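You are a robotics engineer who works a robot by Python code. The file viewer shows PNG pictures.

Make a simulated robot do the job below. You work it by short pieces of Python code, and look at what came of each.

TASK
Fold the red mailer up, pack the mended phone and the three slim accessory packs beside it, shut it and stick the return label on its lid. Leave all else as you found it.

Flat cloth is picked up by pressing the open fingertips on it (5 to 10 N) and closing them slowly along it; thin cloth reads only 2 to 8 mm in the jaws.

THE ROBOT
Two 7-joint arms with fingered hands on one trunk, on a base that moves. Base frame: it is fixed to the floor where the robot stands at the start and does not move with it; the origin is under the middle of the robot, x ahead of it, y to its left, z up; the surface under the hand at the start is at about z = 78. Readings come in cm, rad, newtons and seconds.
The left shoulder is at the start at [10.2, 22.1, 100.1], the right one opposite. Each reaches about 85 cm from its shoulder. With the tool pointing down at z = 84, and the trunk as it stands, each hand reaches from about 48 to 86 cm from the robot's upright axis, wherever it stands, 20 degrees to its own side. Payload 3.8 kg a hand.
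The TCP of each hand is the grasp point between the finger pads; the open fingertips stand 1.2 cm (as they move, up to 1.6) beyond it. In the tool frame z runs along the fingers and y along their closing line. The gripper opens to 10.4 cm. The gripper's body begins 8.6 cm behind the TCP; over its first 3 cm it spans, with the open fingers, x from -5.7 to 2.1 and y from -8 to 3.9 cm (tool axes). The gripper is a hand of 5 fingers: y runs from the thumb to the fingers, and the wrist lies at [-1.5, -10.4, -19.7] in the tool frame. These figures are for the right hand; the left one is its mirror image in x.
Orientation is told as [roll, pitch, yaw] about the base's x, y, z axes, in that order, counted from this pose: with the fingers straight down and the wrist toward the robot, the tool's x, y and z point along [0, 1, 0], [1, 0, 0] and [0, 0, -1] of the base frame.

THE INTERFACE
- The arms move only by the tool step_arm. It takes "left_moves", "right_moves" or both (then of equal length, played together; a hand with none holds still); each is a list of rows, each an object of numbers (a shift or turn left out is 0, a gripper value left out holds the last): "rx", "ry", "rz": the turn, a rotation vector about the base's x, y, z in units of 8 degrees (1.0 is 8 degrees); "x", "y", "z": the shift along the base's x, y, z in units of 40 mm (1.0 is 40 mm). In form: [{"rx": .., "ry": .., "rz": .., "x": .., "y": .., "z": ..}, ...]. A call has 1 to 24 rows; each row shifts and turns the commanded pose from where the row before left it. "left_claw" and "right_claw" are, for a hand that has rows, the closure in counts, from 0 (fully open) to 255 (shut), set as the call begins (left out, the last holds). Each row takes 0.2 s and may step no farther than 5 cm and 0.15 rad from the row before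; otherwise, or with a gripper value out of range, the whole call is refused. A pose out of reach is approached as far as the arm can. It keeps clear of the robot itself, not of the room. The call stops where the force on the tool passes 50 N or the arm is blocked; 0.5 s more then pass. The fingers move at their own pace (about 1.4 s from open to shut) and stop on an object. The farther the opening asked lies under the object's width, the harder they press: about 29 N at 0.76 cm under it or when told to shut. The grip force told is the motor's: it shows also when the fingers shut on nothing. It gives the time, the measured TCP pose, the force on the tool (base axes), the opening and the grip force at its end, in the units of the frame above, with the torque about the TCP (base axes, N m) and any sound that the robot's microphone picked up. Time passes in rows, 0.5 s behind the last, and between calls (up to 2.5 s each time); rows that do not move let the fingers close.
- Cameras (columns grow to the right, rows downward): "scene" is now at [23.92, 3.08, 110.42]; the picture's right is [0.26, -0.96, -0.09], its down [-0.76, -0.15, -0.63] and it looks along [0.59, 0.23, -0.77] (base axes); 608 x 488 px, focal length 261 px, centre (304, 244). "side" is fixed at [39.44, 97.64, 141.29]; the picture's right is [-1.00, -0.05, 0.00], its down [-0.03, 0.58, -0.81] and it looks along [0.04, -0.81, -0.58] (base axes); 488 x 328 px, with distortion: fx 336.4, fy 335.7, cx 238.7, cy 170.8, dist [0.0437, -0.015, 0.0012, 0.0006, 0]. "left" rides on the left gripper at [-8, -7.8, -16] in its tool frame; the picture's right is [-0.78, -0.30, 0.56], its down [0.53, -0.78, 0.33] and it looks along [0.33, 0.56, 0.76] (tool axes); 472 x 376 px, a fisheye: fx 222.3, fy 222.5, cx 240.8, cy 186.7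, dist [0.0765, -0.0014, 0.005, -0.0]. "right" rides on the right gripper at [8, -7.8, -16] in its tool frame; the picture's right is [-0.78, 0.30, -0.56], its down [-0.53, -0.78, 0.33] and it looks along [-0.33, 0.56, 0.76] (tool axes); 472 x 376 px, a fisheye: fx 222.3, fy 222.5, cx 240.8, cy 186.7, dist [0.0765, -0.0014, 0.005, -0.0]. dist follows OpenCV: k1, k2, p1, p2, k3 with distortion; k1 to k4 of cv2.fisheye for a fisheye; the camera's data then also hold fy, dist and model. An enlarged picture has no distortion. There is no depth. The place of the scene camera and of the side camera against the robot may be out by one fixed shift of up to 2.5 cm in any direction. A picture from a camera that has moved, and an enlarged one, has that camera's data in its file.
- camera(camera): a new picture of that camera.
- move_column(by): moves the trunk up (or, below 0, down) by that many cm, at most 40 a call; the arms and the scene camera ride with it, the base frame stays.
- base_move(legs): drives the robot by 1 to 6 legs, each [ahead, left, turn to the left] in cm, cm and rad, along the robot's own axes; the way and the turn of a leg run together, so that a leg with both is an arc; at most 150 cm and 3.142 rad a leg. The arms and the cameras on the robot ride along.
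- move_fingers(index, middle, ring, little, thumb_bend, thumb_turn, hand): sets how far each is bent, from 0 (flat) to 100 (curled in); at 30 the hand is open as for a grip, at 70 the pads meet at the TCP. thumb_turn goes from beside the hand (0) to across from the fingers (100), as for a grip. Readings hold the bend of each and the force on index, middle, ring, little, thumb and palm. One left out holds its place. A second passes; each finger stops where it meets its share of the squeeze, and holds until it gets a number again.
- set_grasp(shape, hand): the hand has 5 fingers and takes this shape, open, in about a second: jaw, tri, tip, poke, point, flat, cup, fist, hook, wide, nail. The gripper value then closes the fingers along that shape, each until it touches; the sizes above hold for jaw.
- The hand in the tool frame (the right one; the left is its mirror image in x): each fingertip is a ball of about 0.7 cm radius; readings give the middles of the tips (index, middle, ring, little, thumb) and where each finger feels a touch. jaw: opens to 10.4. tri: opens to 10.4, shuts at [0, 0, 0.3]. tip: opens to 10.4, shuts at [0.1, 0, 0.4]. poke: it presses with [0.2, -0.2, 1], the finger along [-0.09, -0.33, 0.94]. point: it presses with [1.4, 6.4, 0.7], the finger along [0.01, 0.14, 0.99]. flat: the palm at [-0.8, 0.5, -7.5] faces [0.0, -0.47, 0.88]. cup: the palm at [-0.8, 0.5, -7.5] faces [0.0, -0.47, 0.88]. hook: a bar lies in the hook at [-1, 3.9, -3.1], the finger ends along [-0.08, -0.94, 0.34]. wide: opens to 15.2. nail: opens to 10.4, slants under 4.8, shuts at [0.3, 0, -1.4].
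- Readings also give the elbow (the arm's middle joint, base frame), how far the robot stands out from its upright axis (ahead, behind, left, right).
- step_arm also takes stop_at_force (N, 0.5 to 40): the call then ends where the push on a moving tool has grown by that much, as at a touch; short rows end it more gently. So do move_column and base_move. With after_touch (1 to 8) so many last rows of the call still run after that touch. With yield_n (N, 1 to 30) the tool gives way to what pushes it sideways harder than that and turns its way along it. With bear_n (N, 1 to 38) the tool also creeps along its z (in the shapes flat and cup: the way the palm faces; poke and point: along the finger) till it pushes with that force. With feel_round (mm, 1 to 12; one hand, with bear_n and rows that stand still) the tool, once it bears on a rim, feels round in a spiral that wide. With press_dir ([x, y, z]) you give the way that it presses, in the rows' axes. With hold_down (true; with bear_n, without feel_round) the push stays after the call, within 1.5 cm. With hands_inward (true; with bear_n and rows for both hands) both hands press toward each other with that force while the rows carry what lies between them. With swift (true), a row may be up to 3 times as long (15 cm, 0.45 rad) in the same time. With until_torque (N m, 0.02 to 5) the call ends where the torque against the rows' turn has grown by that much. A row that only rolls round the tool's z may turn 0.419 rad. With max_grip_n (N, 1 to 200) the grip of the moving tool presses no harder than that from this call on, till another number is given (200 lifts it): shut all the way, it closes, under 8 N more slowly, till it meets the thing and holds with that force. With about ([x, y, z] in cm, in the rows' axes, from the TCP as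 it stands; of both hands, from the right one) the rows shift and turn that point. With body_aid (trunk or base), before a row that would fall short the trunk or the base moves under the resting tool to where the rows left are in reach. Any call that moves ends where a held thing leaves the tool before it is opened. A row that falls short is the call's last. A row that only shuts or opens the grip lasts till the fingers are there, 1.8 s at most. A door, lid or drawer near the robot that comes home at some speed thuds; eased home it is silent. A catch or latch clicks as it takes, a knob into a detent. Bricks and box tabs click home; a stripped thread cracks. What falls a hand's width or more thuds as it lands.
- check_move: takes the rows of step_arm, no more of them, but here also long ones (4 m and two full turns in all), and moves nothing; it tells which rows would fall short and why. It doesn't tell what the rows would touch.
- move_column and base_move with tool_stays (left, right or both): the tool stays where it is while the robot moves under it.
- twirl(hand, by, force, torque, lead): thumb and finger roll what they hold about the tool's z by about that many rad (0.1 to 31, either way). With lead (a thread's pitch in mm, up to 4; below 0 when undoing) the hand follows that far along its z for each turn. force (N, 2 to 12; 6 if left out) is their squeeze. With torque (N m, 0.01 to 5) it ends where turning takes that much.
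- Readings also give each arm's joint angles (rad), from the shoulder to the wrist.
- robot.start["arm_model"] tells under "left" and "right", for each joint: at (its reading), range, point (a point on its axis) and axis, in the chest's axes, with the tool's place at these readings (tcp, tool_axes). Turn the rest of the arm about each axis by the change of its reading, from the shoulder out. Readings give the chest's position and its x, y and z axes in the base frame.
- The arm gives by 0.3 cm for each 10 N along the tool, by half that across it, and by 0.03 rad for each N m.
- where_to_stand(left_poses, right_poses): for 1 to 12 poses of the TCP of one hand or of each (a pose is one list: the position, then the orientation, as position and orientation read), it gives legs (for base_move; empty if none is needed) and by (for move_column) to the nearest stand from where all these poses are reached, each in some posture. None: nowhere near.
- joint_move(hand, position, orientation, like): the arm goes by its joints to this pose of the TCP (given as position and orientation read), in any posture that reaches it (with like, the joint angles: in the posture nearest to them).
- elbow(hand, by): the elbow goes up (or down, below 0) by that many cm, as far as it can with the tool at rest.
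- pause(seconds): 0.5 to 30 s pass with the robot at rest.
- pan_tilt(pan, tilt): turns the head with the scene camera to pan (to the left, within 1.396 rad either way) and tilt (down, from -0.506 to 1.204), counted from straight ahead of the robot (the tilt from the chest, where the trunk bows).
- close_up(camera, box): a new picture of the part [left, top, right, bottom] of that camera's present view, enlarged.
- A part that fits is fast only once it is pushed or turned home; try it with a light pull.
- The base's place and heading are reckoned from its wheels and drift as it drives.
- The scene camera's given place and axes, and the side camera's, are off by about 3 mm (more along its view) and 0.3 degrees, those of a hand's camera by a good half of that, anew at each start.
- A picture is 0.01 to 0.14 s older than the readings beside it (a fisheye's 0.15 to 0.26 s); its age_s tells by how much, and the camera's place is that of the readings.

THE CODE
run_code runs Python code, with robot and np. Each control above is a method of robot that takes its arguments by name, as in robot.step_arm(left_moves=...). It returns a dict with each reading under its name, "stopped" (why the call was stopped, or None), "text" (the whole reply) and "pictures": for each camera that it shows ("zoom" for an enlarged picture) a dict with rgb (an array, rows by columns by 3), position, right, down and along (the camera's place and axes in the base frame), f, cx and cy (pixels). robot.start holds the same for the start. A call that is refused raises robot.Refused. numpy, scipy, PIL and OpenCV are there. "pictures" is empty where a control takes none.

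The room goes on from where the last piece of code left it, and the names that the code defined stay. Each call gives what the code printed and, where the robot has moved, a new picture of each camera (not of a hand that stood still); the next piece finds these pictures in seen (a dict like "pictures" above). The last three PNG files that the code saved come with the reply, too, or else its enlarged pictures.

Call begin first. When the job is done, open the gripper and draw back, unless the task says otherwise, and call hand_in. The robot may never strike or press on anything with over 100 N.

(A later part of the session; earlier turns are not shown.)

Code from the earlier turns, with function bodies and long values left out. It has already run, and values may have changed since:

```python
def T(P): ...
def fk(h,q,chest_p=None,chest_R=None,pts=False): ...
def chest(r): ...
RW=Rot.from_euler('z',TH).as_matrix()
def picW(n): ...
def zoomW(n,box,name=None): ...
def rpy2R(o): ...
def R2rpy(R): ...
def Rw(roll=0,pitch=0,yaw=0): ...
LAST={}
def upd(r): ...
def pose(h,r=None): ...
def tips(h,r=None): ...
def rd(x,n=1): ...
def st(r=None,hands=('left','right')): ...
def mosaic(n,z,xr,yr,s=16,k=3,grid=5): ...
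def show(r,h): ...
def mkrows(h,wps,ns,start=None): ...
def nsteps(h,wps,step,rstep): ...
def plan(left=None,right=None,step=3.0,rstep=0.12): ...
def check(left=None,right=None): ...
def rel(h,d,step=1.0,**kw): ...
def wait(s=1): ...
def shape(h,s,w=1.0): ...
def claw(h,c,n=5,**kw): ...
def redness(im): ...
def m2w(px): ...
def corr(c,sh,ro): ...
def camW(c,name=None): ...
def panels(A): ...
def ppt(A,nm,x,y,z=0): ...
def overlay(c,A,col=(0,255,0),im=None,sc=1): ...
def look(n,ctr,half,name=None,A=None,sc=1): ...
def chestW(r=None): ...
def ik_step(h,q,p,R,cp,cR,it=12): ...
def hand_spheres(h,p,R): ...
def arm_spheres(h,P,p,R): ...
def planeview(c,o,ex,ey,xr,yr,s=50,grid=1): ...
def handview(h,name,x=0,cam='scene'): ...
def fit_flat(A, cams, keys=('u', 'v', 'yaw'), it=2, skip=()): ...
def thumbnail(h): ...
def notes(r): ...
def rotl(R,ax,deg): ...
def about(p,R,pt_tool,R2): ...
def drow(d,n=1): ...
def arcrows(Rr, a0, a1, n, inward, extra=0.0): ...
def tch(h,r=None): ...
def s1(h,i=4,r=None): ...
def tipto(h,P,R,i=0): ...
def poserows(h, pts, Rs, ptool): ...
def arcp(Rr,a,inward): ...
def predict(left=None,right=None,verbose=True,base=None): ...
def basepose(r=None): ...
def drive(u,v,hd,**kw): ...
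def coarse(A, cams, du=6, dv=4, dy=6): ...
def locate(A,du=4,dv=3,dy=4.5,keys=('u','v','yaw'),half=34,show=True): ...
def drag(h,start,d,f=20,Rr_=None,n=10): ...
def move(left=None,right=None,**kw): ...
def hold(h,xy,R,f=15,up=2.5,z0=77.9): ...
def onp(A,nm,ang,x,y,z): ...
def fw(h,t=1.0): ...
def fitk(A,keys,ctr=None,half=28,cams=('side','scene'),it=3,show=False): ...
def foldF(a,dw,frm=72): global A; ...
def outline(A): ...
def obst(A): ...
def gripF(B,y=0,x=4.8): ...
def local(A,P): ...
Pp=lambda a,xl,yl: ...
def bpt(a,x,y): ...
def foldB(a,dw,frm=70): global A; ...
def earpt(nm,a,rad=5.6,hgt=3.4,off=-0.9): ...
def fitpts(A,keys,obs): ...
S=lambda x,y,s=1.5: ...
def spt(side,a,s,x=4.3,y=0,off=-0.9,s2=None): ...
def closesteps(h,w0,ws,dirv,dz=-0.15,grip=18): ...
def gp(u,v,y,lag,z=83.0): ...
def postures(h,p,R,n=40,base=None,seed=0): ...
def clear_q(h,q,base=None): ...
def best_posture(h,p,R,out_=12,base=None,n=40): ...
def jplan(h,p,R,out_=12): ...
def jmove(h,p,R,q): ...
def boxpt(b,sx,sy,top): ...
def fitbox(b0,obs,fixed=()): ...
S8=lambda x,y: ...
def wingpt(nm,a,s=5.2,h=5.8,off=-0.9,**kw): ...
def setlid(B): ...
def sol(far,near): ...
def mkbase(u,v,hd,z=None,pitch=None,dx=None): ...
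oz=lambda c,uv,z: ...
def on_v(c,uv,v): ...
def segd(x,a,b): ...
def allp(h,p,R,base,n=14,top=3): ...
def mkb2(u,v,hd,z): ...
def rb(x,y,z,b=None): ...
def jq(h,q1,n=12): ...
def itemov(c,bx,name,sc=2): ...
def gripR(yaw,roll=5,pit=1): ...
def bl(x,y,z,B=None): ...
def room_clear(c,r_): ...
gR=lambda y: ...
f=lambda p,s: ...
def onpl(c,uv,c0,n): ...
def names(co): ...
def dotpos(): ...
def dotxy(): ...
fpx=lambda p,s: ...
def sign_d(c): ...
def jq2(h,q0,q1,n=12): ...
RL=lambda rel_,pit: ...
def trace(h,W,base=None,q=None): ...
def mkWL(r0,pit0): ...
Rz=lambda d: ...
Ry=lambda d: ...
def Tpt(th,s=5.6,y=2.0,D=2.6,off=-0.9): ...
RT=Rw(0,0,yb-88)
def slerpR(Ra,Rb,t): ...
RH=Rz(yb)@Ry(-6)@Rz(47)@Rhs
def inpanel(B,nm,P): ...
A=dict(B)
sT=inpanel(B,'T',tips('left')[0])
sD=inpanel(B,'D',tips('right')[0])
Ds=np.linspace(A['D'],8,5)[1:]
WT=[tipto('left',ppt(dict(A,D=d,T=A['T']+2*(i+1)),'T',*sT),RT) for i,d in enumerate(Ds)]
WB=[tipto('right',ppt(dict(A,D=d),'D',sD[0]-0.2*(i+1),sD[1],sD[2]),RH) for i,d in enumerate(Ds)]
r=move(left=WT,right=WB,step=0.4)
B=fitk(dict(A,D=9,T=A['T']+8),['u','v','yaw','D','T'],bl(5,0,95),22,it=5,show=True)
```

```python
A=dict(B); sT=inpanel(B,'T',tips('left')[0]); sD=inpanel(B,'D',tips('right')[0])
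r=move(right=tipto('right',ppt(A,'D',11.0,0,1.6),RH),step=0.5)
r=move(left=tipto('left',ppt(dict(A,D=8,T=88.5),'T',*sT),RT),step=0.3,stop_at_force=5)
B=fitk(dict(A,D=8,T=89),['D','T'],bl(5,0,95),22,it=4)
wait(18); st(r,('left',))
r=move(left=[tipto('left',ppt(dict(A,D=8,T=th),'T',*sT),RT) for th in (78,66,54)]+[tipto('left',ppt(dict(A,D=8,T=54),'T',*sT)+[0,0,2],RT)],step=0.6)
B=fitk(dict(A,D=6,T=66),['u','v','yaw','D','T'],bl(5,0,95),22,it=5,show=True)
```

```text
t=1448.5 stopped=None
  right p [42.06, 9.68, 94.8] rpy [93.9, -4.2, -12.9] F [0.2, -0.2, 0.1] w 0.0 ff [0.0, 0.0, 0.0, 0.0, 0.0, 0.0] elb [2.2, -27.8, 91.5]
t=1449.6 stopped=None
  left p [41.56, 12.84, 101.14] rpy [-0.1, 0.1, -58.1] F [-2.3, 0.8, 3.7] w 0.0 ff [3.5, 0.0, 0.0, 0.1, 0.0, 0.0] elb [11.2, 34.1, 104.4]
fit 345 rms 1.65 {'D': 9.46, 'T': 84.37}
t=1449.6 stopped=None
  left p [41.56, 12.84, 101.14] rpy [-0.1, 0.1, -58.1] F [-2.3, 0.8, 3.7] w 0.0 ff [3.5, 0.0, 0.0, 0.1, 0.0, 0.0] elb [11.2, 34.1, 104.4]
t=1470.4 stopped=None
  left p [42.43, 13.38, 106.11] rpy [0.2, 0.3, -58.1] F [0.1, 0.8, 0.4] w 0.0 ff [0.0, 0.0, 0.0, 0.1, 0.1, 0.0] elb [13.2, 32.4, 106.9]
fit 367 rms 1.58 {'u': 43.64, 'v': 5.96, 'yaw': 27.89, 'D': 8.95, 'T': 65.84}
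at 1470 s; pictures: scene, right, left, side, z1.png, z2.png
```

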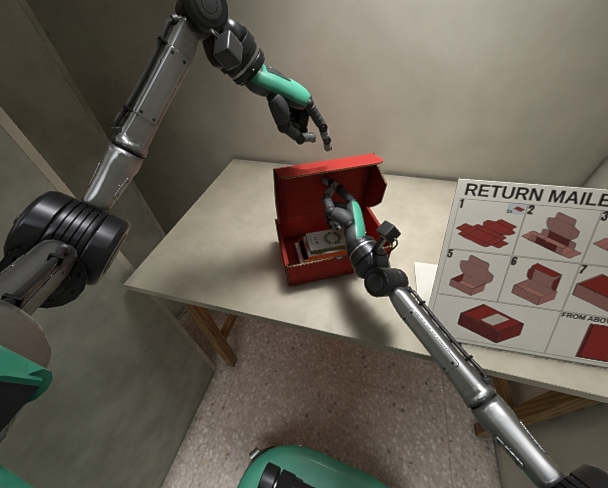

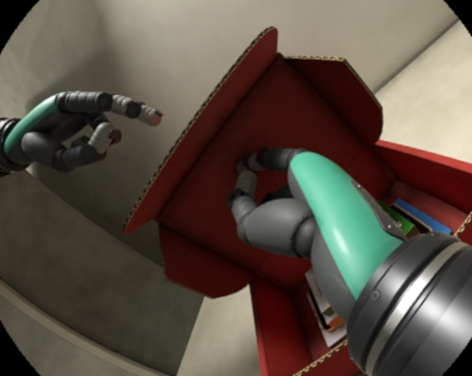

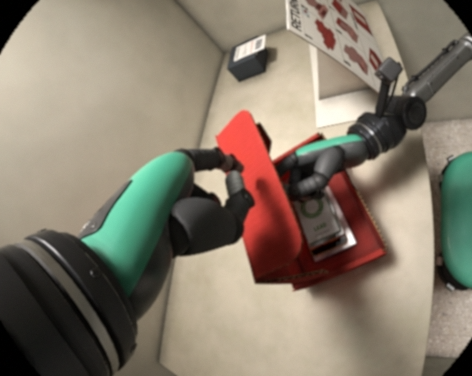

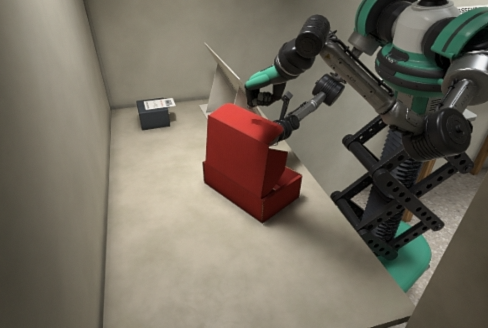

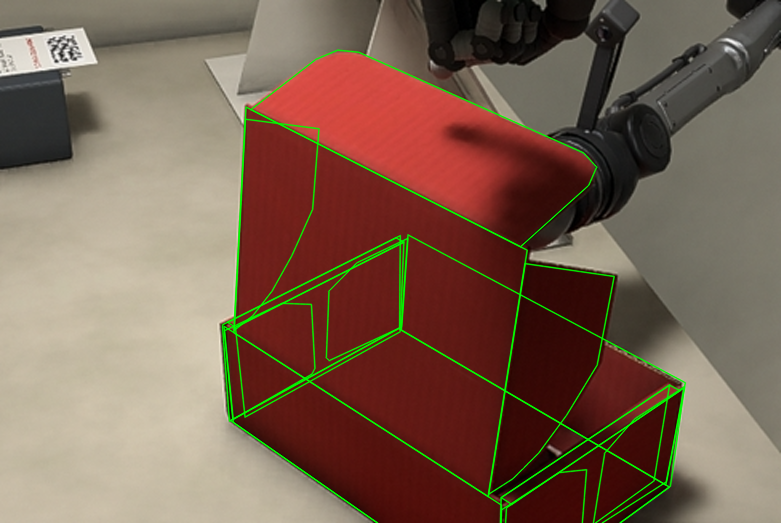

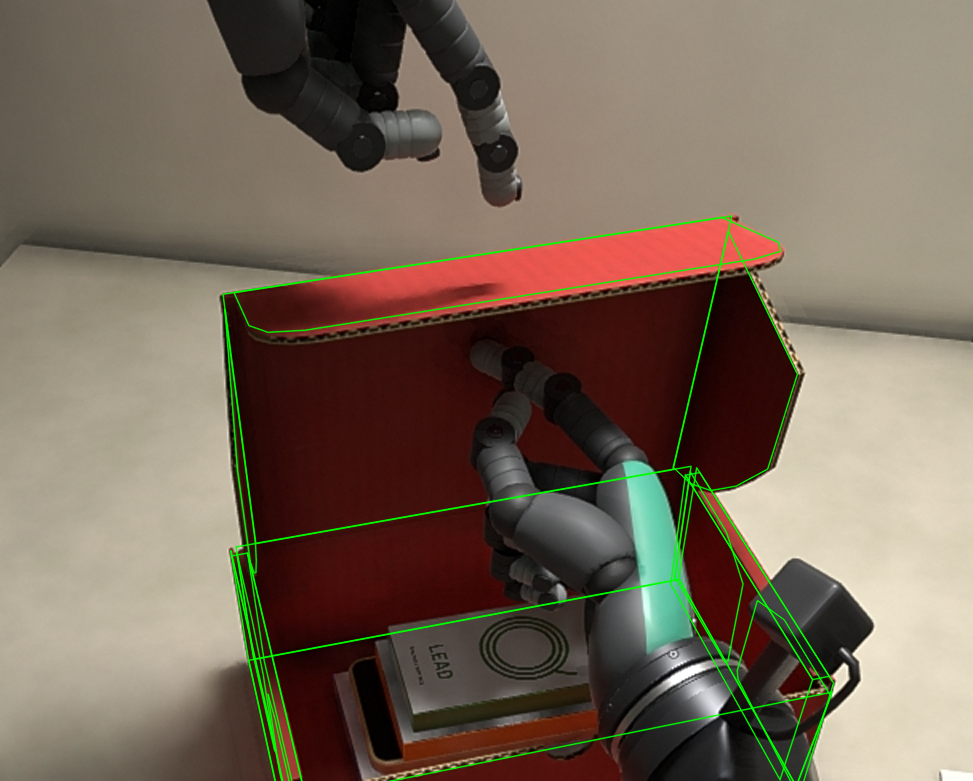

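```python
A=dict(B); yb=A['yaw']
p,R=pose('right'); t0=tips('right')[0]; t1=bl(-6,0,96); t2=bl(-11,0,100); Rn=Rw(0,0,yb)
W_=[tipto('right',t1,R)]+[tipto('right',t1+(t2-t1)*t,slerpR(R,Rn,t)) for t in (0.33,0.66,1)]
trace('right',W_)
r=move(right=W_,step=1.5,rstep=0.1)
shape('right','jaw',0)
RK=Rw(0,-20,yb-97)
WK=[tipto('left',bl(9,10,108),RT),tipto('left',bl(13.5,10,104),Rw(0,-10,yb-92)),tipto('left',bl(12.5,4,92),RK),tipto('left',bl(11,2,83.5),RK),tipto('left',bl(9.1,2,83.5),RK)]
trace('left',WK,base=mkbase(-9,-7,-6,117))
```

```text
[32.3, 4.7, 94.1] e0.00 elb [-9.0, -31.0, 88.0] wr [18.0, -12.0, 91.0] [0.2, 0.2, -0.7, 1.8, 0.9, -0.1, 0.9] {'sign': 7.2}
[30.9, 1.7, 94.9] e0.00 elb [-6.0, -34.0, 89.0] wr [19.0, -17.0, 100.0] [0.3, 0.3, -0.6, 2.0, 0.7, -0.7, 0.9] {'sign': 6.5}
[29.9, -1.2, 96.9] e0.00 elb [2.0, -37.0, 94.0] wr [21.0, -16.0, 111.0] [0.7, 0.4, -0.7, 2.1, 0.6, -1.2, 0.8] {'sign': 7.7}
[29.0, -3.4, 100.0] e0.00 elb [11.0, -35.0, 101.0] wr [20.0, -10.0, 120.0] [1.0, 0.3, -0.9, 2.0, 0.7, -1.7, 0.6] {}
t=1476.4 stopped=None
  right p [29.19, -3.37, 99.81] rpy [0.5, 0.3, 28.0] F [-0.4, -0.1, 0.6] w 0.0 ff [0.0, 0.0, 0.0, 0.1, 0.0, 0.0] elb [10.4, -34.9, 101.0]
[44.7, 25.0, 108.0] e0.00 elb [14.0, 37.0, 108.0] wr [40.0, 35.0, 128.0] [1.0, 1.0, -0.2, 1.5, 1.5, -1.8, -0.6] {}
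[49.3, 27.2, 102.9] e0.00 elb [15.0, 36.0, 107.0] wr [45.0, 40.0, 120.0] [1.0, 0.9, -0.2, 1.2, 1.6, -1.7, -1.0] {}
[51.9, 21.3, 89.8] e0.00 elb [15.0, 32.0, 101.0] wr [47.0, 37.0, 105.0] [0.8, 0.7, -0.2, 1.1, 1.6, -1.5, -1.3] {}
[51.5, 18.8, 81.3] e0.00 elb [14.0, 30.0, 98.0] wr [47.0, 35.0, 96.0] [0.7, 0.6, -0.2, 1.0, 1.6, -1.4, -1.4] {}
[49.8, 17.9, 81.3] e0.00 elb [13.0, 30.0, 97.0] wr [45.0, 34.0, 96.0] [0.6, 0.7, -0.2, 1.1, 1.6, -1.3, -1.4] {}
at 1477 s; pictures: scene, right, side
```

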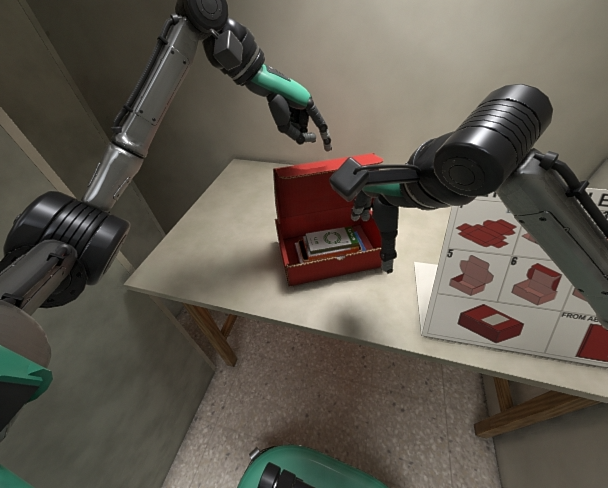

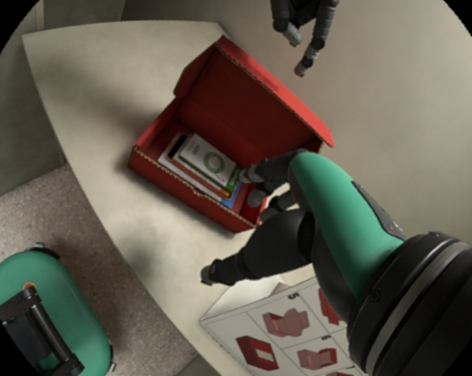

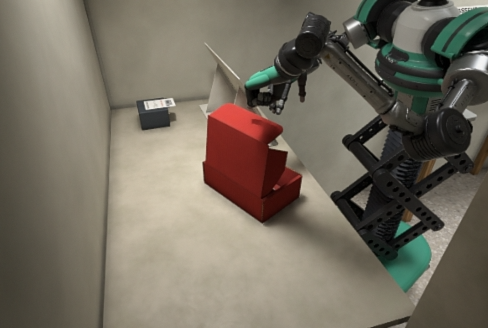

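```python
drive(-10,-7,-6,tool_stays='both'); print(LAST['left_joint angles'],LAST['right_joint angles'])
A=fitk(A,['u','v','yaw','D','T'],bl(3,0,92),22,it=4); yb=A['yaw']; setlid(A)
RK=Rw(0,-20,yb-97)
WK=[tipto('left',bl(9,8,108),RT),tipto('left',bl(13.5,8,104),Rw(0,-10,yb-92)),tipto('left',bl(12.5,3,92),RK),tipto('left',bl(11,1.5,83.5),RK)]
predict(left=WK); r=move(left=WK,step=1.5,rstep=0.08)
r=move(left=tipto('left',bl(8.3,1.5,83.5),RK),step=0.15,stop_at_force=1.0); print(rd(local(A,tips('left')[0])),r['left_finger forces'])
A=fitk(A,['u','v','yaw','D','T'],bl(3,0,90),22,it=4,show=True)
look('left',bl(0,0,92),20,'a.png',A,sc=2);
```

```text
t=1481.7 stopped=None
  left p [42.74, 13.25, 105.99] rpy [-0.1, 0.3, -58.2] F [0.4, 0.4, -0.7] w 0.0 ff [0.1, 0.0, 0.0, 0.0, 0.1, 0.1] elb [15.0, 34.7, 106.0]
  right p [29.12, -3.25, 99.79] rpy [0.1, 0.1, 27.8] F [-0.3, 0.6, 0.0] w 9.72 ff [0.0, 0.0, 0.0, 0.0, 0.0, 0.1] elb [15.6, -35.9, 100.3]
base [-10.2, -7.2, -6.1]
[0.958, 0.892, -0.302, 1.782, 1.442, -1.658, -0.344] [1.038, 0.202, -0.965, 2.135, 0.618, -1.805, 0.749]
fit 337 rms 1.37 {'u': 43.66, 'v': 5.94, 'yaw': 28.1, 'D': 8.72, 'T': 66.13}
 pred left err 0.000 q [0.75, 0.62, -0.21, 0.93, 1.6, -1.35, -1.44] elb [14.8, 29.0, 99.0] {'part': 9.7, 'table': 8.3, 'lid': 3.1}
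 pred arm-arm 16.8
t=1490.6 stopped=None
  left p [51.54, 18.43, 81.25] rpy [0.2, -20.2, -68.8] F [-0.1, -0.3, 0.4] w 0.0 ff [0.0, 0.0, 0.0, 0.0, 0.1, 0.0] elb [14.6, 28.7, 98.6]
 pred left err 0.000 q [0.61, 0.64, -0.14, 1.13, 1.59, -1.33, -1.35] elb [12.0, 29.9, 97.1] {'table': 8.3, 'lid': 0.4}
 pred arm-arm 17.9
Traceback (most recent call last):
  File "code185", line 6, in <module>
    r=move(left=tipto('left',bl(8.3,1.5,83.5),RK),step=0.15,stop_at_force=1.0); print(rd(local(A,tips('left')[0])),r['left_finger forces'])
  File "code36", line 3, in move
    r=_mv(left,right,**kw)
  File "code31", line 8, in move
    predict(left,right); raise RuntimeError('guard %s arm-arm %.1f'%(bad,dm))
                         ^^^^^^^^^^^^^^^^^^^^^^^^^^^^^^^^^^^^^^^^^^^^^^^^^^^^
RuntimeError: guard [('left', 'lid', np.float64(0.44))] arm-arm 17.9
at 1491 s; pictures: scene, left, side, 1302_zoom.png, 1304_zoom.png
```

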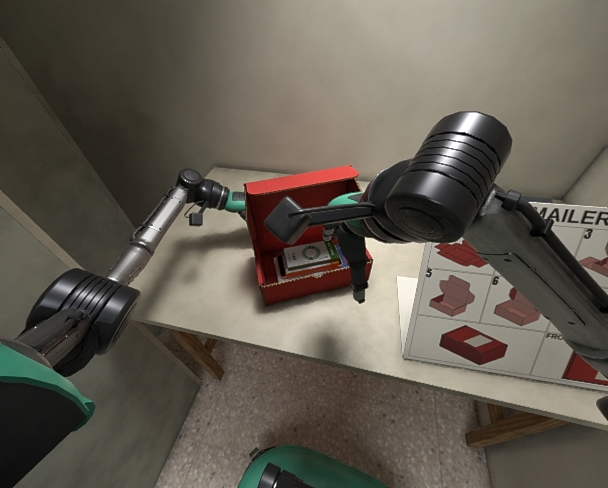

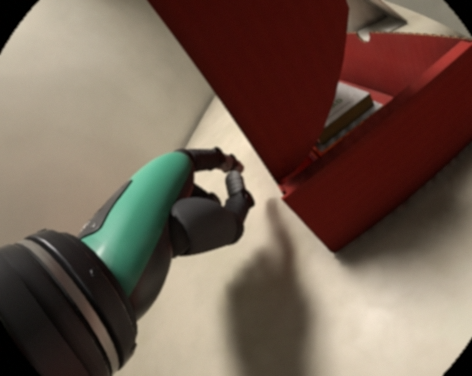

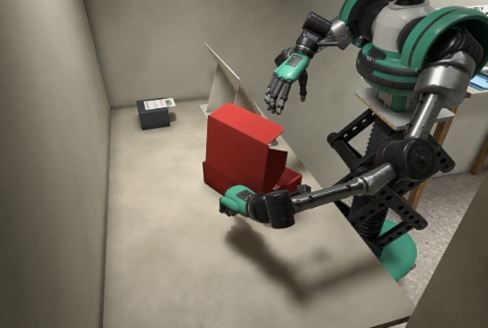

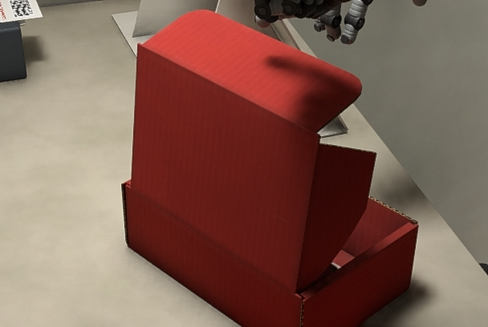

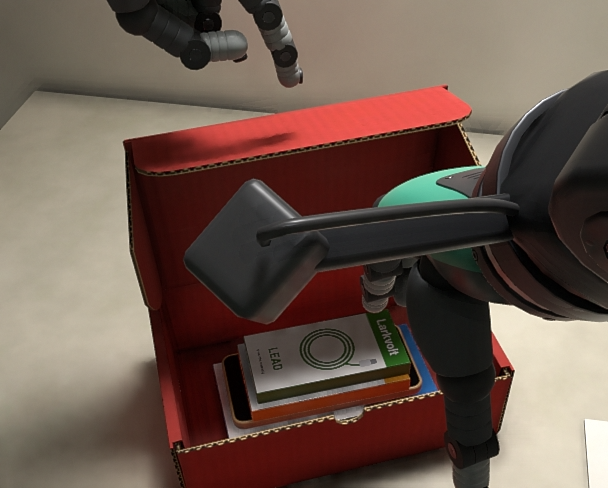

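```python
r=move(left=tipto('left',bl(8.8,1.5,83.5),RK),step=0.3,stop_at_force=1.5); print(rd(local(A,tips('left')[0])),r['left_finger forces'])
r=claw('right',0,4); TO=np.array(LAST['right_fingertips']); print(rd(TO,2))
look('left',bl(2,4,90),12,'a.png',A,sc=2);
look('side',bl(6,4,86),18,'b.png',A,sc=2);
```

```text
t=1494.5 stopped=None
  left p [49.78, 17.32, 81.25] rpy [0.2, -20.1, -68.8] F [-0.5, 0.5, -0.7] w 0.0 ff [0.0, 0.0, 0.0, 0.1, 0.0, 0.0] elb [12.4, 30.0, 97.3]
[8.8, 1.4, 5.2] [0.0, 0.0, 0.0, 0.1, 0.0, 0.0]
[[0.6, 5.83, 0.2], [-1.08, 5.91, 0.39], [-2.71, 5.99, -0.01], [-4.25, 5.68, -1.96], [0.07, -5.86, 0.09]]
at 1496 s; pictures: scene, left, side, a.png, b.png
```

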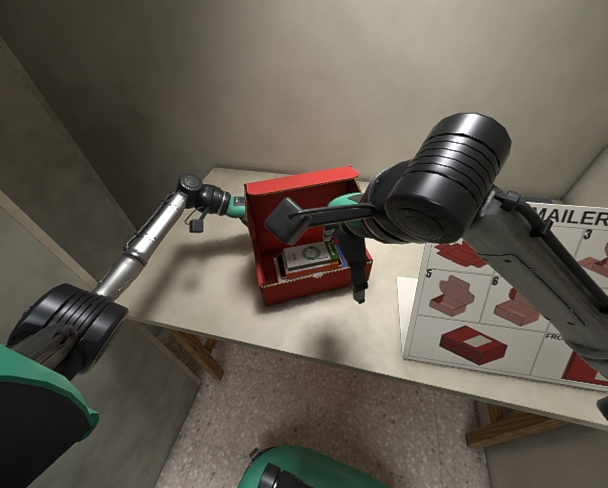

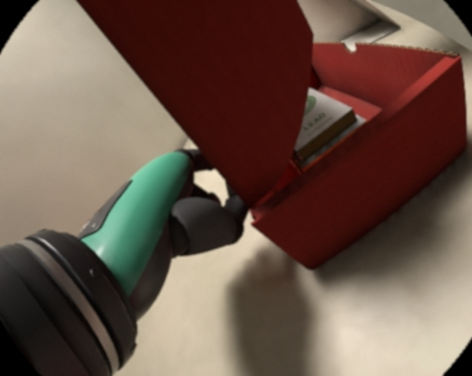

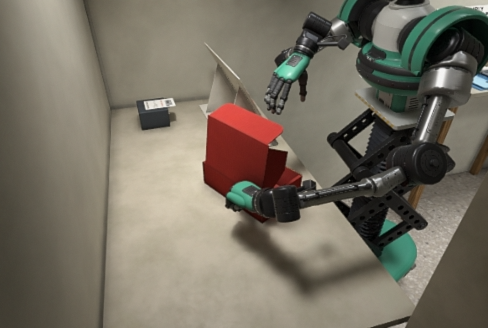

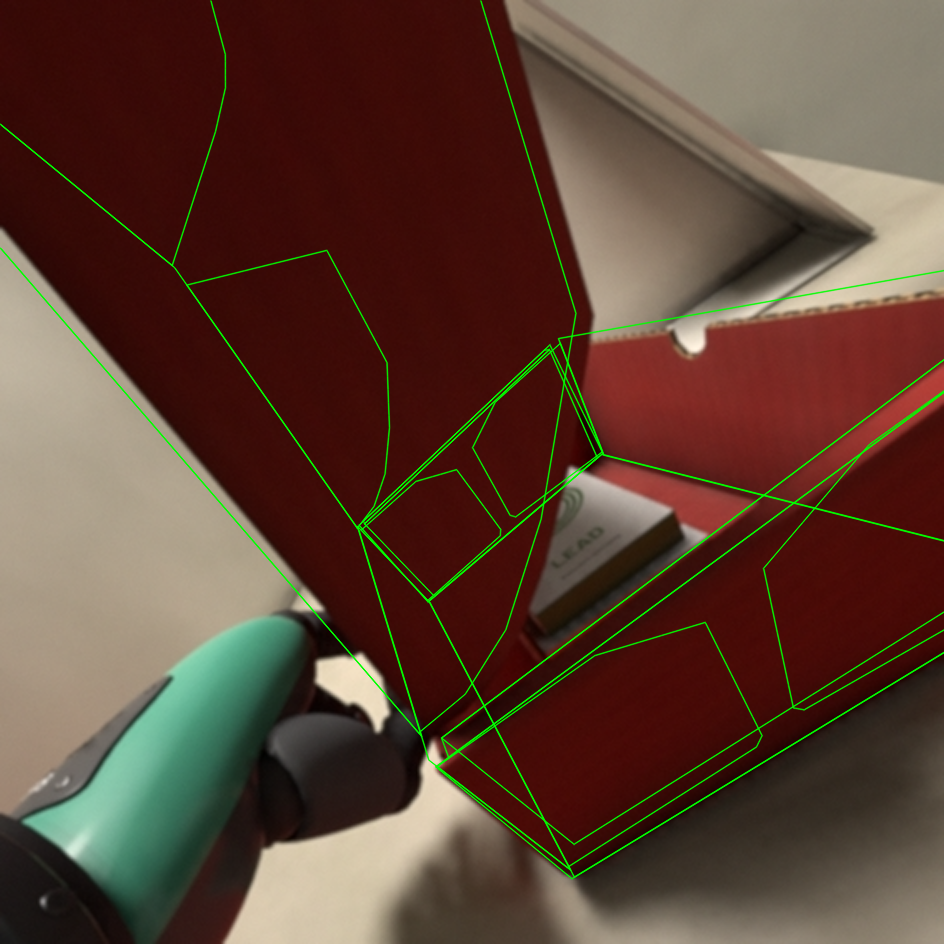

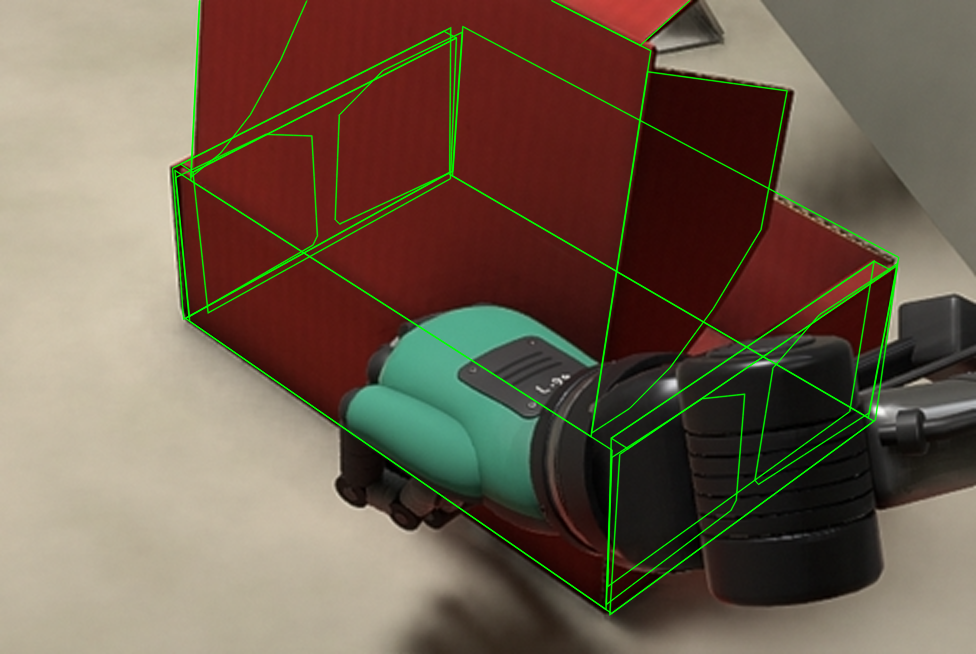

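```python
setlid(None); yb=A['yaw']; YT=1.0
def Dof(phi): return 180-A['B']-phi
def lidp(phi,h,y=None,off=-0.85): return ppt(dict(A,D=Dof(phi)),'D',h,YT-1.1 if y is None else y,off)
ph0=180-A['B']-A['D']; print(ph0)
RR=lambda pit: Rw(0,pit,yb)
Wa=[tipto('right',bl(-3,0,106),RR(0),1),tipto('right',lidp(ph0,13,off=-2.2)+[0,0,7],RR(3),1),tipto('right',lidp(ph0,13.2,off=-1.8),RR(3),1)]
Wp=[tipto('right',lidp(ph,h),RR(3),1) for ph,h in [(ph0,13.1),(74,13),(66,12.9),(58,12.7),(51,12.5),(45,12.3)]]
trace('right',Wa+Wp[2::3]); predict(right=Wa+Wp)
r=move(right=Wa,step=1.2,stop_at_force=3); assert not r['stopped']
r=move(right=Wp,step=0.6,stop_at_force=5)
B=fitk(dict(A,D=Dof(45)),['u','v','yaw','D','T'],bl(0,0,90),22,it=4,show=True)
```

```text
82.71000000000001
[35.3, 2.7, 106.4] e0.00 elb [19.0, -29.0, 106.0] wr [27.0, -4.0, 126.0] [1.3, -0.0, -0.9, 1.7, 0.7, -1.8, 0.7] {}
[45.5, 8.0, 106.9] e0.00 elb [20.0, -21.0, 113.0] wr [38.0, 2.0, 127.0] [1.5, -0.3, -0.9, 1.0, 0.7, -1.5, 0.4] {}
[45.1, 7.8, 100.1] e0.00 elb [19.0, -23.0, 109.0] wr [38.0, 2.0, 120.0] [1.3, -0.3, -1.0, 1.1, 0.6, -1.5, 0.5] {}
[41.1, 5.7, 98.9] e0.00 elb [19.0, -26.0, 106.0] wr [34.0, -0.0, 119.0] [1.2, -0.1, -1.0, 1.4, 0.6, -1.6, 0.6] {}
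[37.9, 4.0, 96.0] e0.00 elb [18.0, -29.0, 103.0] wr [30.0, -2.0, 116.0] [1.1, -0.0, -1.0, 1.6, 0.6, -1.6, 0.6] {}
 pred right err 0.002 q [1.14, -0.03, -1.04, 1.6, 0.58, -1.58, 0.63] elb [17.7, -29.0, 102.7] {}
 pred arm-arm 16.8
t=1510.8 stopped=None
  right p [45.2, 7.88, 100.17] rpy [0.2, 2.8, 28.4] F [-1.5, 0.4, -0.7] w 9.72 ff [0.0, 0.1, 0.1, 0.0, 0.0, 0.0] elb [21.3, -26.1, 118.1]
t=1515.5 stopped=stopped in row 19 (right hand): the force on the tool changed by as much as was asked; the commanded pose now lies on the row's line, as far along as the tool got
  right p [38.29, 4.39, 96.44] rpy [-0.3, 2.6, 28.0] F [1.5, 0.2, -0.2] w 9.7 ff [0.1, 1.0, 0.2, 0.1, 0.1, 0.1] elb [21.2, -33.2, 117.0]
fit 85 rms 2.06 {'u': 43.47, 'v': 6.13, 'yaw': 33.55, 'D': 45.06, 'T': 68.63}
at 1516 s; pictures: scene, right, side, z1.png, z2.png
```

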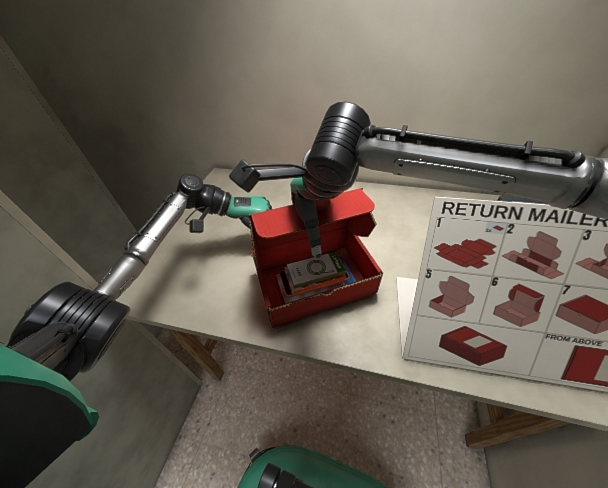

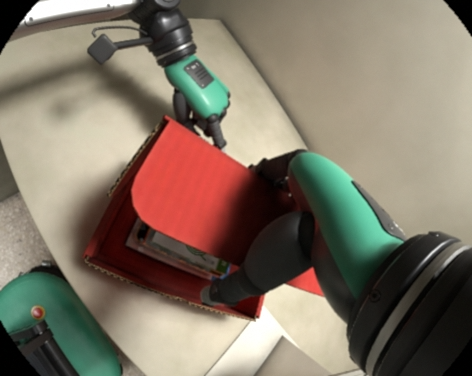

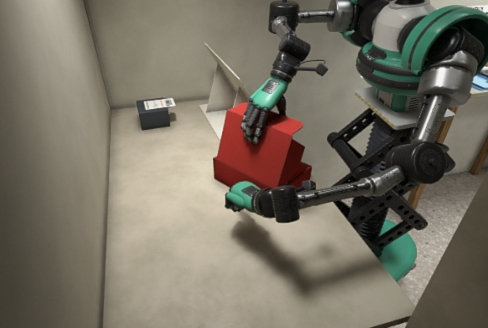

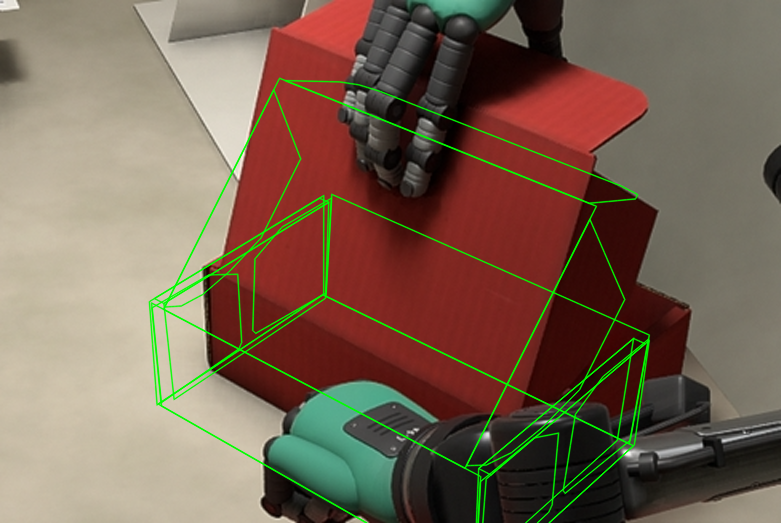

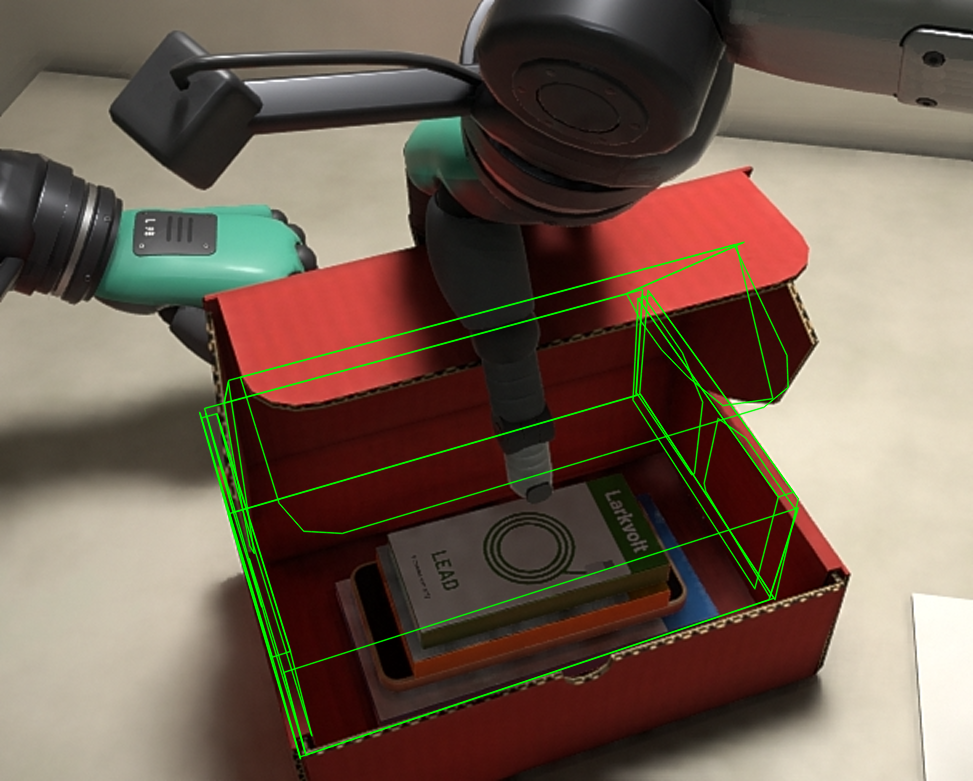

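```python
B=dict(A); P_=bl(-4.5,0,0); B.update(u=P_[0],v=P_[1],D=24)
B=fitk(B,['u','v','yaw','D'],bl(-3,0,90),22,it=6)
B=fitk(B,['u','v','yaw','D','T','DL','DR'],bl(-3,0,90),22,it=4)
look('scene',bl(0,0,90,B),15,'a.png',B,sc=1.6)
look('scene',bl(5,-11,87,B),5,'b.png',None,sc=1.6)
look('left',bl(4,11,87,B),8,'c.png',None,sc=2); print(obst(B))
```

```text
fit 264 rms 1.49 {'u': 39.7, 'v': 3.76, 'yaw': 32.55, 'D': 21.17}
fit 261 rms 1.43 {'u': 39.7, 'v': 3.76, 'yaw': 32.58, 'D': 21.16, 'T': 66.47, 'DL': 81.83, 'DR': 81.7}
{'sign': 4.5, 'blue': 5.3, 'orange': 14.0, 'part': 36.4, 'wall': 31.1}
at 1524 s; pictures: a.png, b.png, c.png
```

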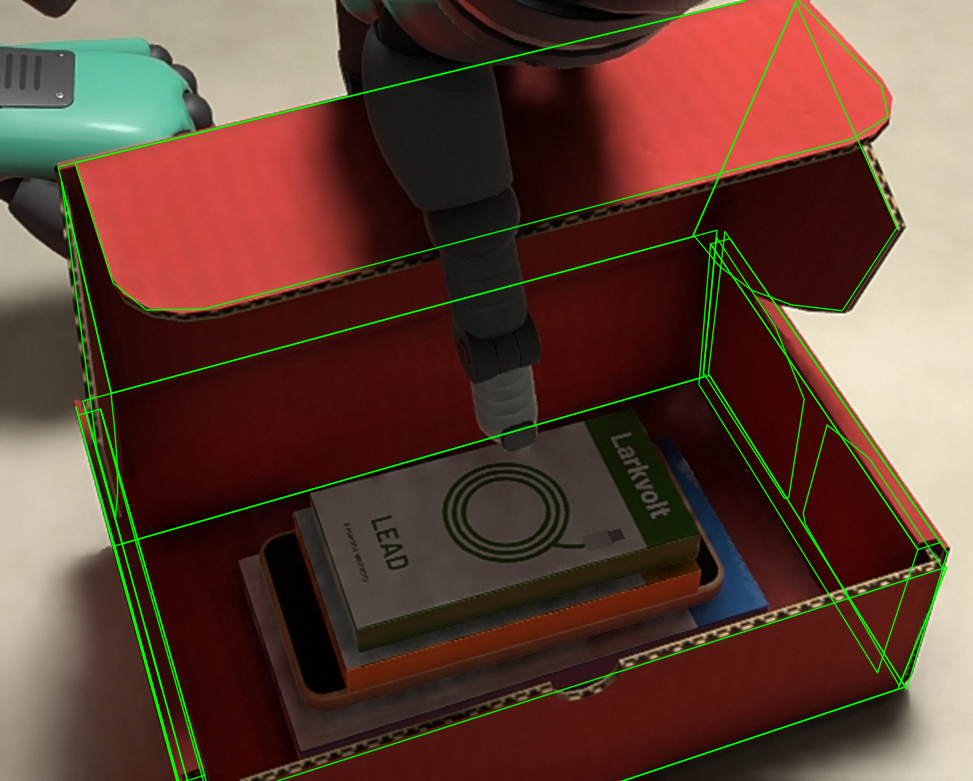

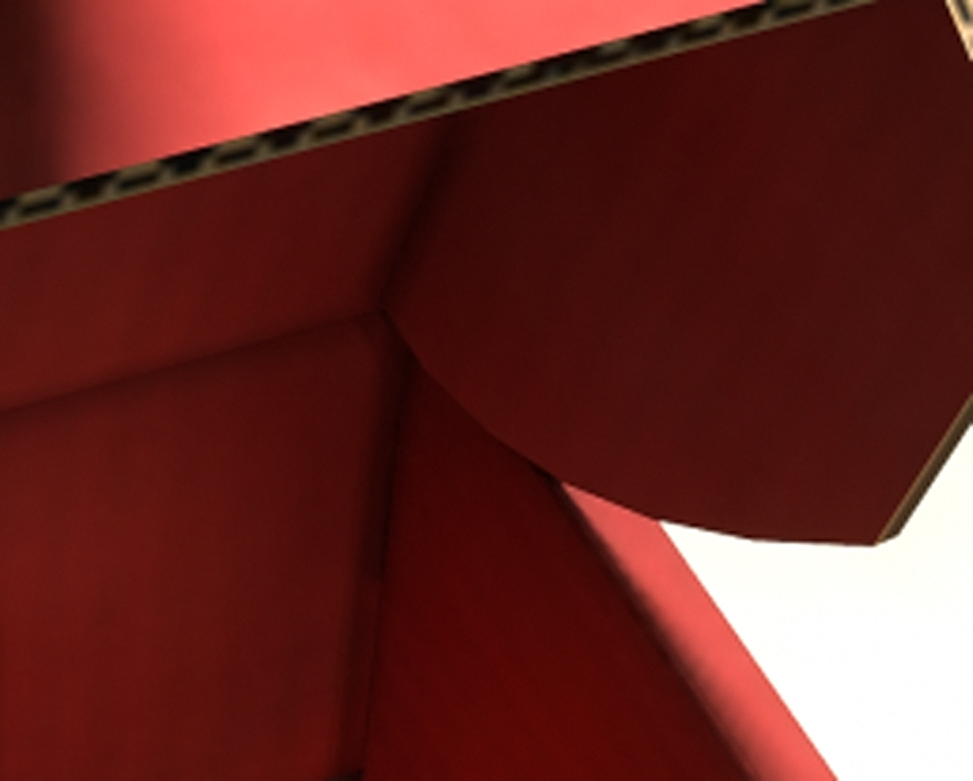

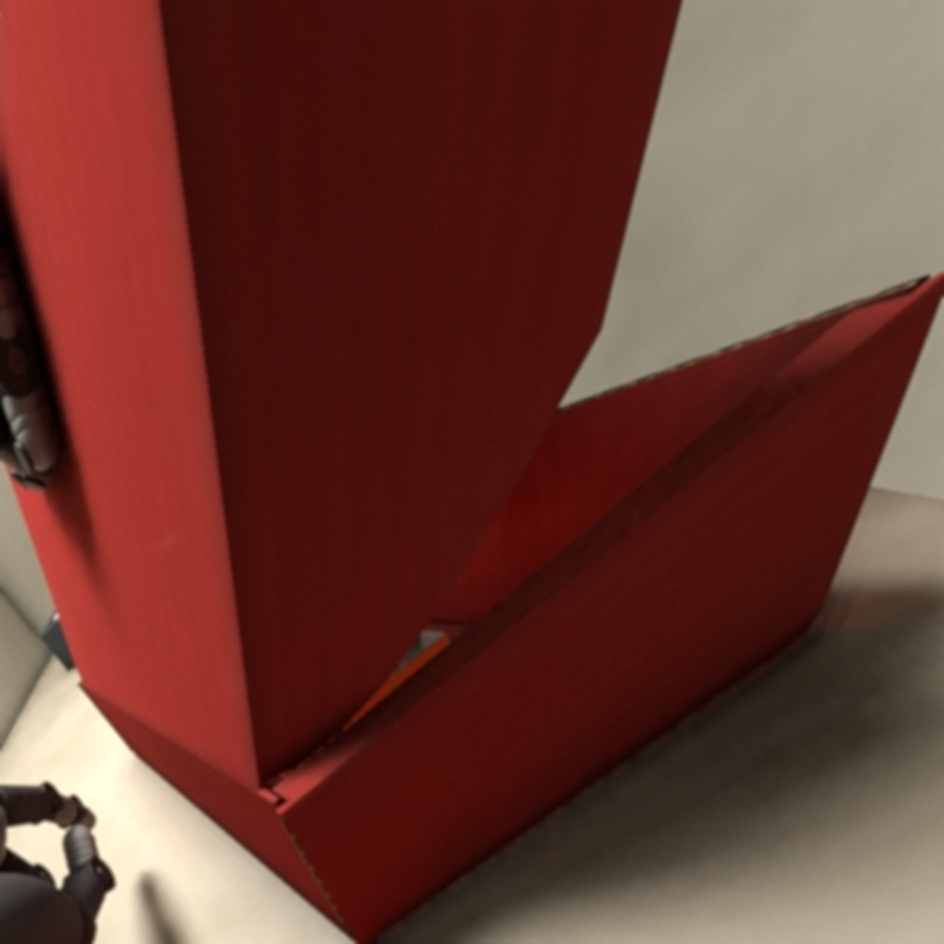

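```python
A=dict(B); yb=A['yaw']
p,R=pose('right')
r=move(right=[(p+bl(2.5,0,0)-bl(0,0,0)+[0,0,1],R),(p+bl(2.8,0,0)-bl(0,0,0)+[0,0,7.5],R)],step=1)
A=fitk(dict(A,D=13),['u','v','yaw','D','T'],bl(0,0,90),22,it=5); yb=A['yaw']
def onT(D_,s=1.0,y=0.0,off=-0.8,T=None): return ppt(dict(A,D=D_,T=A['T'] if T is None else T),'T',s,y,off)
RR=lambda pit: Rw(0,pit,yb)
r=move(right=[tipto('right',onT(A['D'],off=-2),RR(8),1),tipto('right',onT(A['D'],off=-1.1),RR(8),1)],step=0.8,stop_at_force=3)
for D_ in np.arange(A['D']+1,31,2.5):
    r=move(right=tipto('right',onT(D_,off=-0.7),RR(8),1),step=0.4,quiet=True,stop_at_force=5); r2=wait(0.5)
    F_=RW.T@r2['right_ft_force']; print('%.1f'%D_,rd(Rz(yb).T@F_),r2['right_finger forces'],rd(inpanel(dict(A,D=D_),'T',tips('right')[1]),2))
    if r['stopped'] or np.linalg.norm(F_)>8: break
B=fitk(dict(A,D=D_-2),['u','v','yaw','D','T','DL','DR'],bl(0,0,90),22,it=5,show=True)
```

```text
t=1528.2 stopped=None
  right p [40.63, 5.76, 103.97] rpy [-0.3, 3.0, 28.0] F [-0.3, 0.2, 0.2] w 9.69 ff [0.1, 0.0, 0.0, 0.0, 0.0, 0.0] elb [20.8, -30.4, 120.3]
fit 312 rms 1.36 {'u': 39.67, 'v': 3.75, 'yaw': 32.82, 'D': 11.55, 'T': 66.85}
t=1532.3 stopped=None
  right p [38.16, 4.06, 103.59] rpy [0.2, 8.0, 33.0] F [0.5, 0.6, 0.2] w 9.69 ff [0.0, 0.1, 0.0, 0.0, 0.0, 0.0] elb [21.0, -31.9, 120.0]
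12.6 [-0.8, 0.7, 1.9] [0.0, 2.6, 0.0, 0.0, 0.1, 0.1] [1.11, -0.07, -0.66]
15.1 [-1.2, -1.3, 2.9] [0.0, 3.1, 0.0, 0.0, 0.0, 0.1] [0.86, -0.03, -0.95]
t=1536.8 stopped=stopped in row 3 (right hand): the force on the tool changed by as much as was asked; the commanded pose now lies on the row's line, as far along as the tool got
  right p [36.6, 3.02, 102.73] rpy [0.2, 7.7, 32.7] F [-0.3, -1.4, 4.7] w 9.67 ff [0.0, 4.2, 0.0, 0.0, 0.0, 0.1] elb [20.6, -33.4, 119.5]
17.6 [-1.2, -1.5, 5.3] [0.0, 4.8, 0.1, 0.1, 0.0, 0.0] [1.08, 0.02, -0.91]
fit 284 rms 1.40 {'u': 39.69, 'v': 3.77, 'yaw': 32.6, 'D': 17.08, 'T': 66.87, 'DL': 81.32, 'DR': 81.71}
at 1538 s; pictures: scene, right, side, z1.png, z2.png
```

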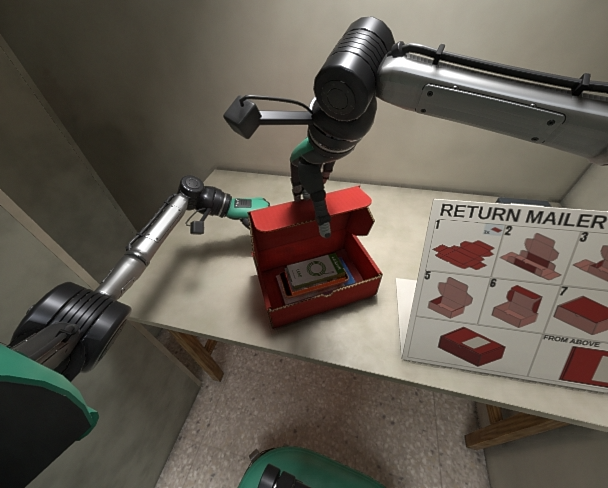

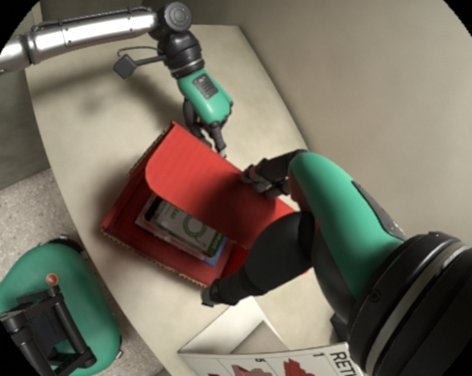

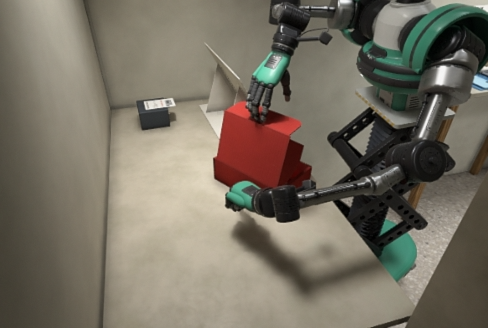

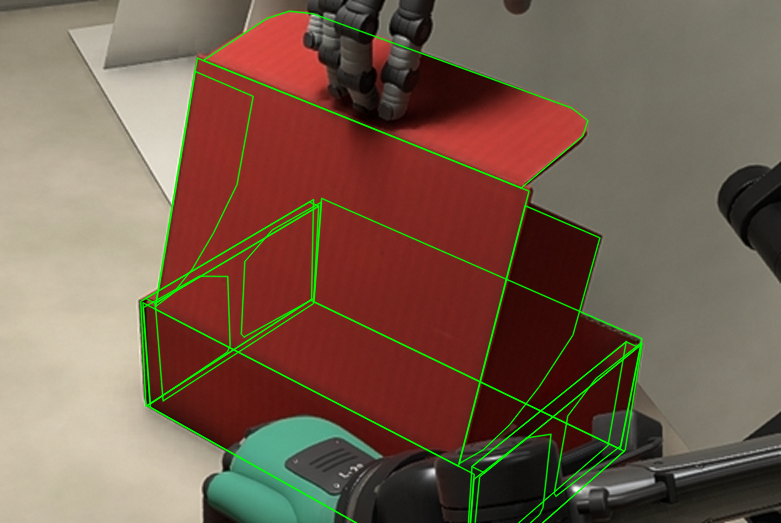

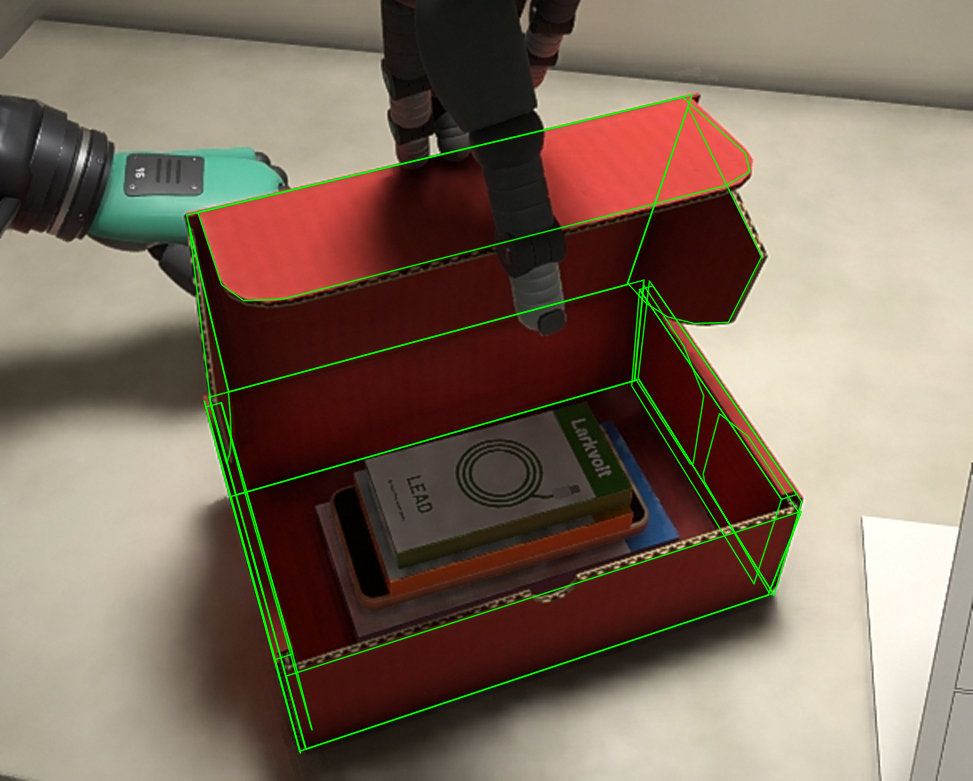

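```python
def hmom(F_,P):
    Fl=-(Rz(A['yaw']).T@F_); x=local(A,P); return (x[2]-7.8)*(-Fl[0])+(7.96-x[0])*(-Fl[2])
for D_ in np.arange(19.5,34,2.5):
    r=move(right=tipto('right',onT(D_,off=-0.8),RR(8),1),step=0.4,quiet=True); r2=wait(0.5)
    F_=RW.T@r2['right_ft_force']; print('%.1f'%D_,rd(Rz(yb).T@F_),r2['right_finger forces'],'M %.0f'%hmom(F_,tips('right')[1]),rd(inpanel(dict(A,D=D_),'T',tips('right')[1]),2))
    if r['stopped'] or np.linalg.norm(F_)>9.5: break
B=fitk(dict(A,D=D_-2),['u','v','yaw','D','T','DL','DR'],bl(0,0,90),22,it=5,show=True)
look('left',bl(4,11,87,B),8,'c.png',None,sc=2);
```

```text
19.5 [-3.0, -0.3, 7.5] [0.0, 7.9, 0.1, 0.0, 0.0, 0.1] M -3 [0.96, -0.01, -0.8]
22.0 [-2.1, -0.1, 7.0] [0.0, 7.9, 0.0, 0.0, 0.1, 0.0] M 10 [0.67, -0.06, -0.86]
24.5 [-2.0, -0.5, 8.0] [0.0, 8.1, 0.1, 0.0, 0.1, 0.0] M 27 [1.17, -0.03, -0.75]
27.0 [-0.3, -2.2, 9.4] [0.0, 9.6, 0.1, 0.0, 0.0, 0.1] M 63 [0.58, 0.02, -1.02]
fit 273 rms 1.49 {'u': 39.7, 'v': 3.74, 'yaw': 32.57, 'D': 25.42, 'T': 70.76, 'DL': 81.1, 'DR': 81.77}
at 1548 s; pictures: scene, right, side, z1.png, z2.png, c.png
```

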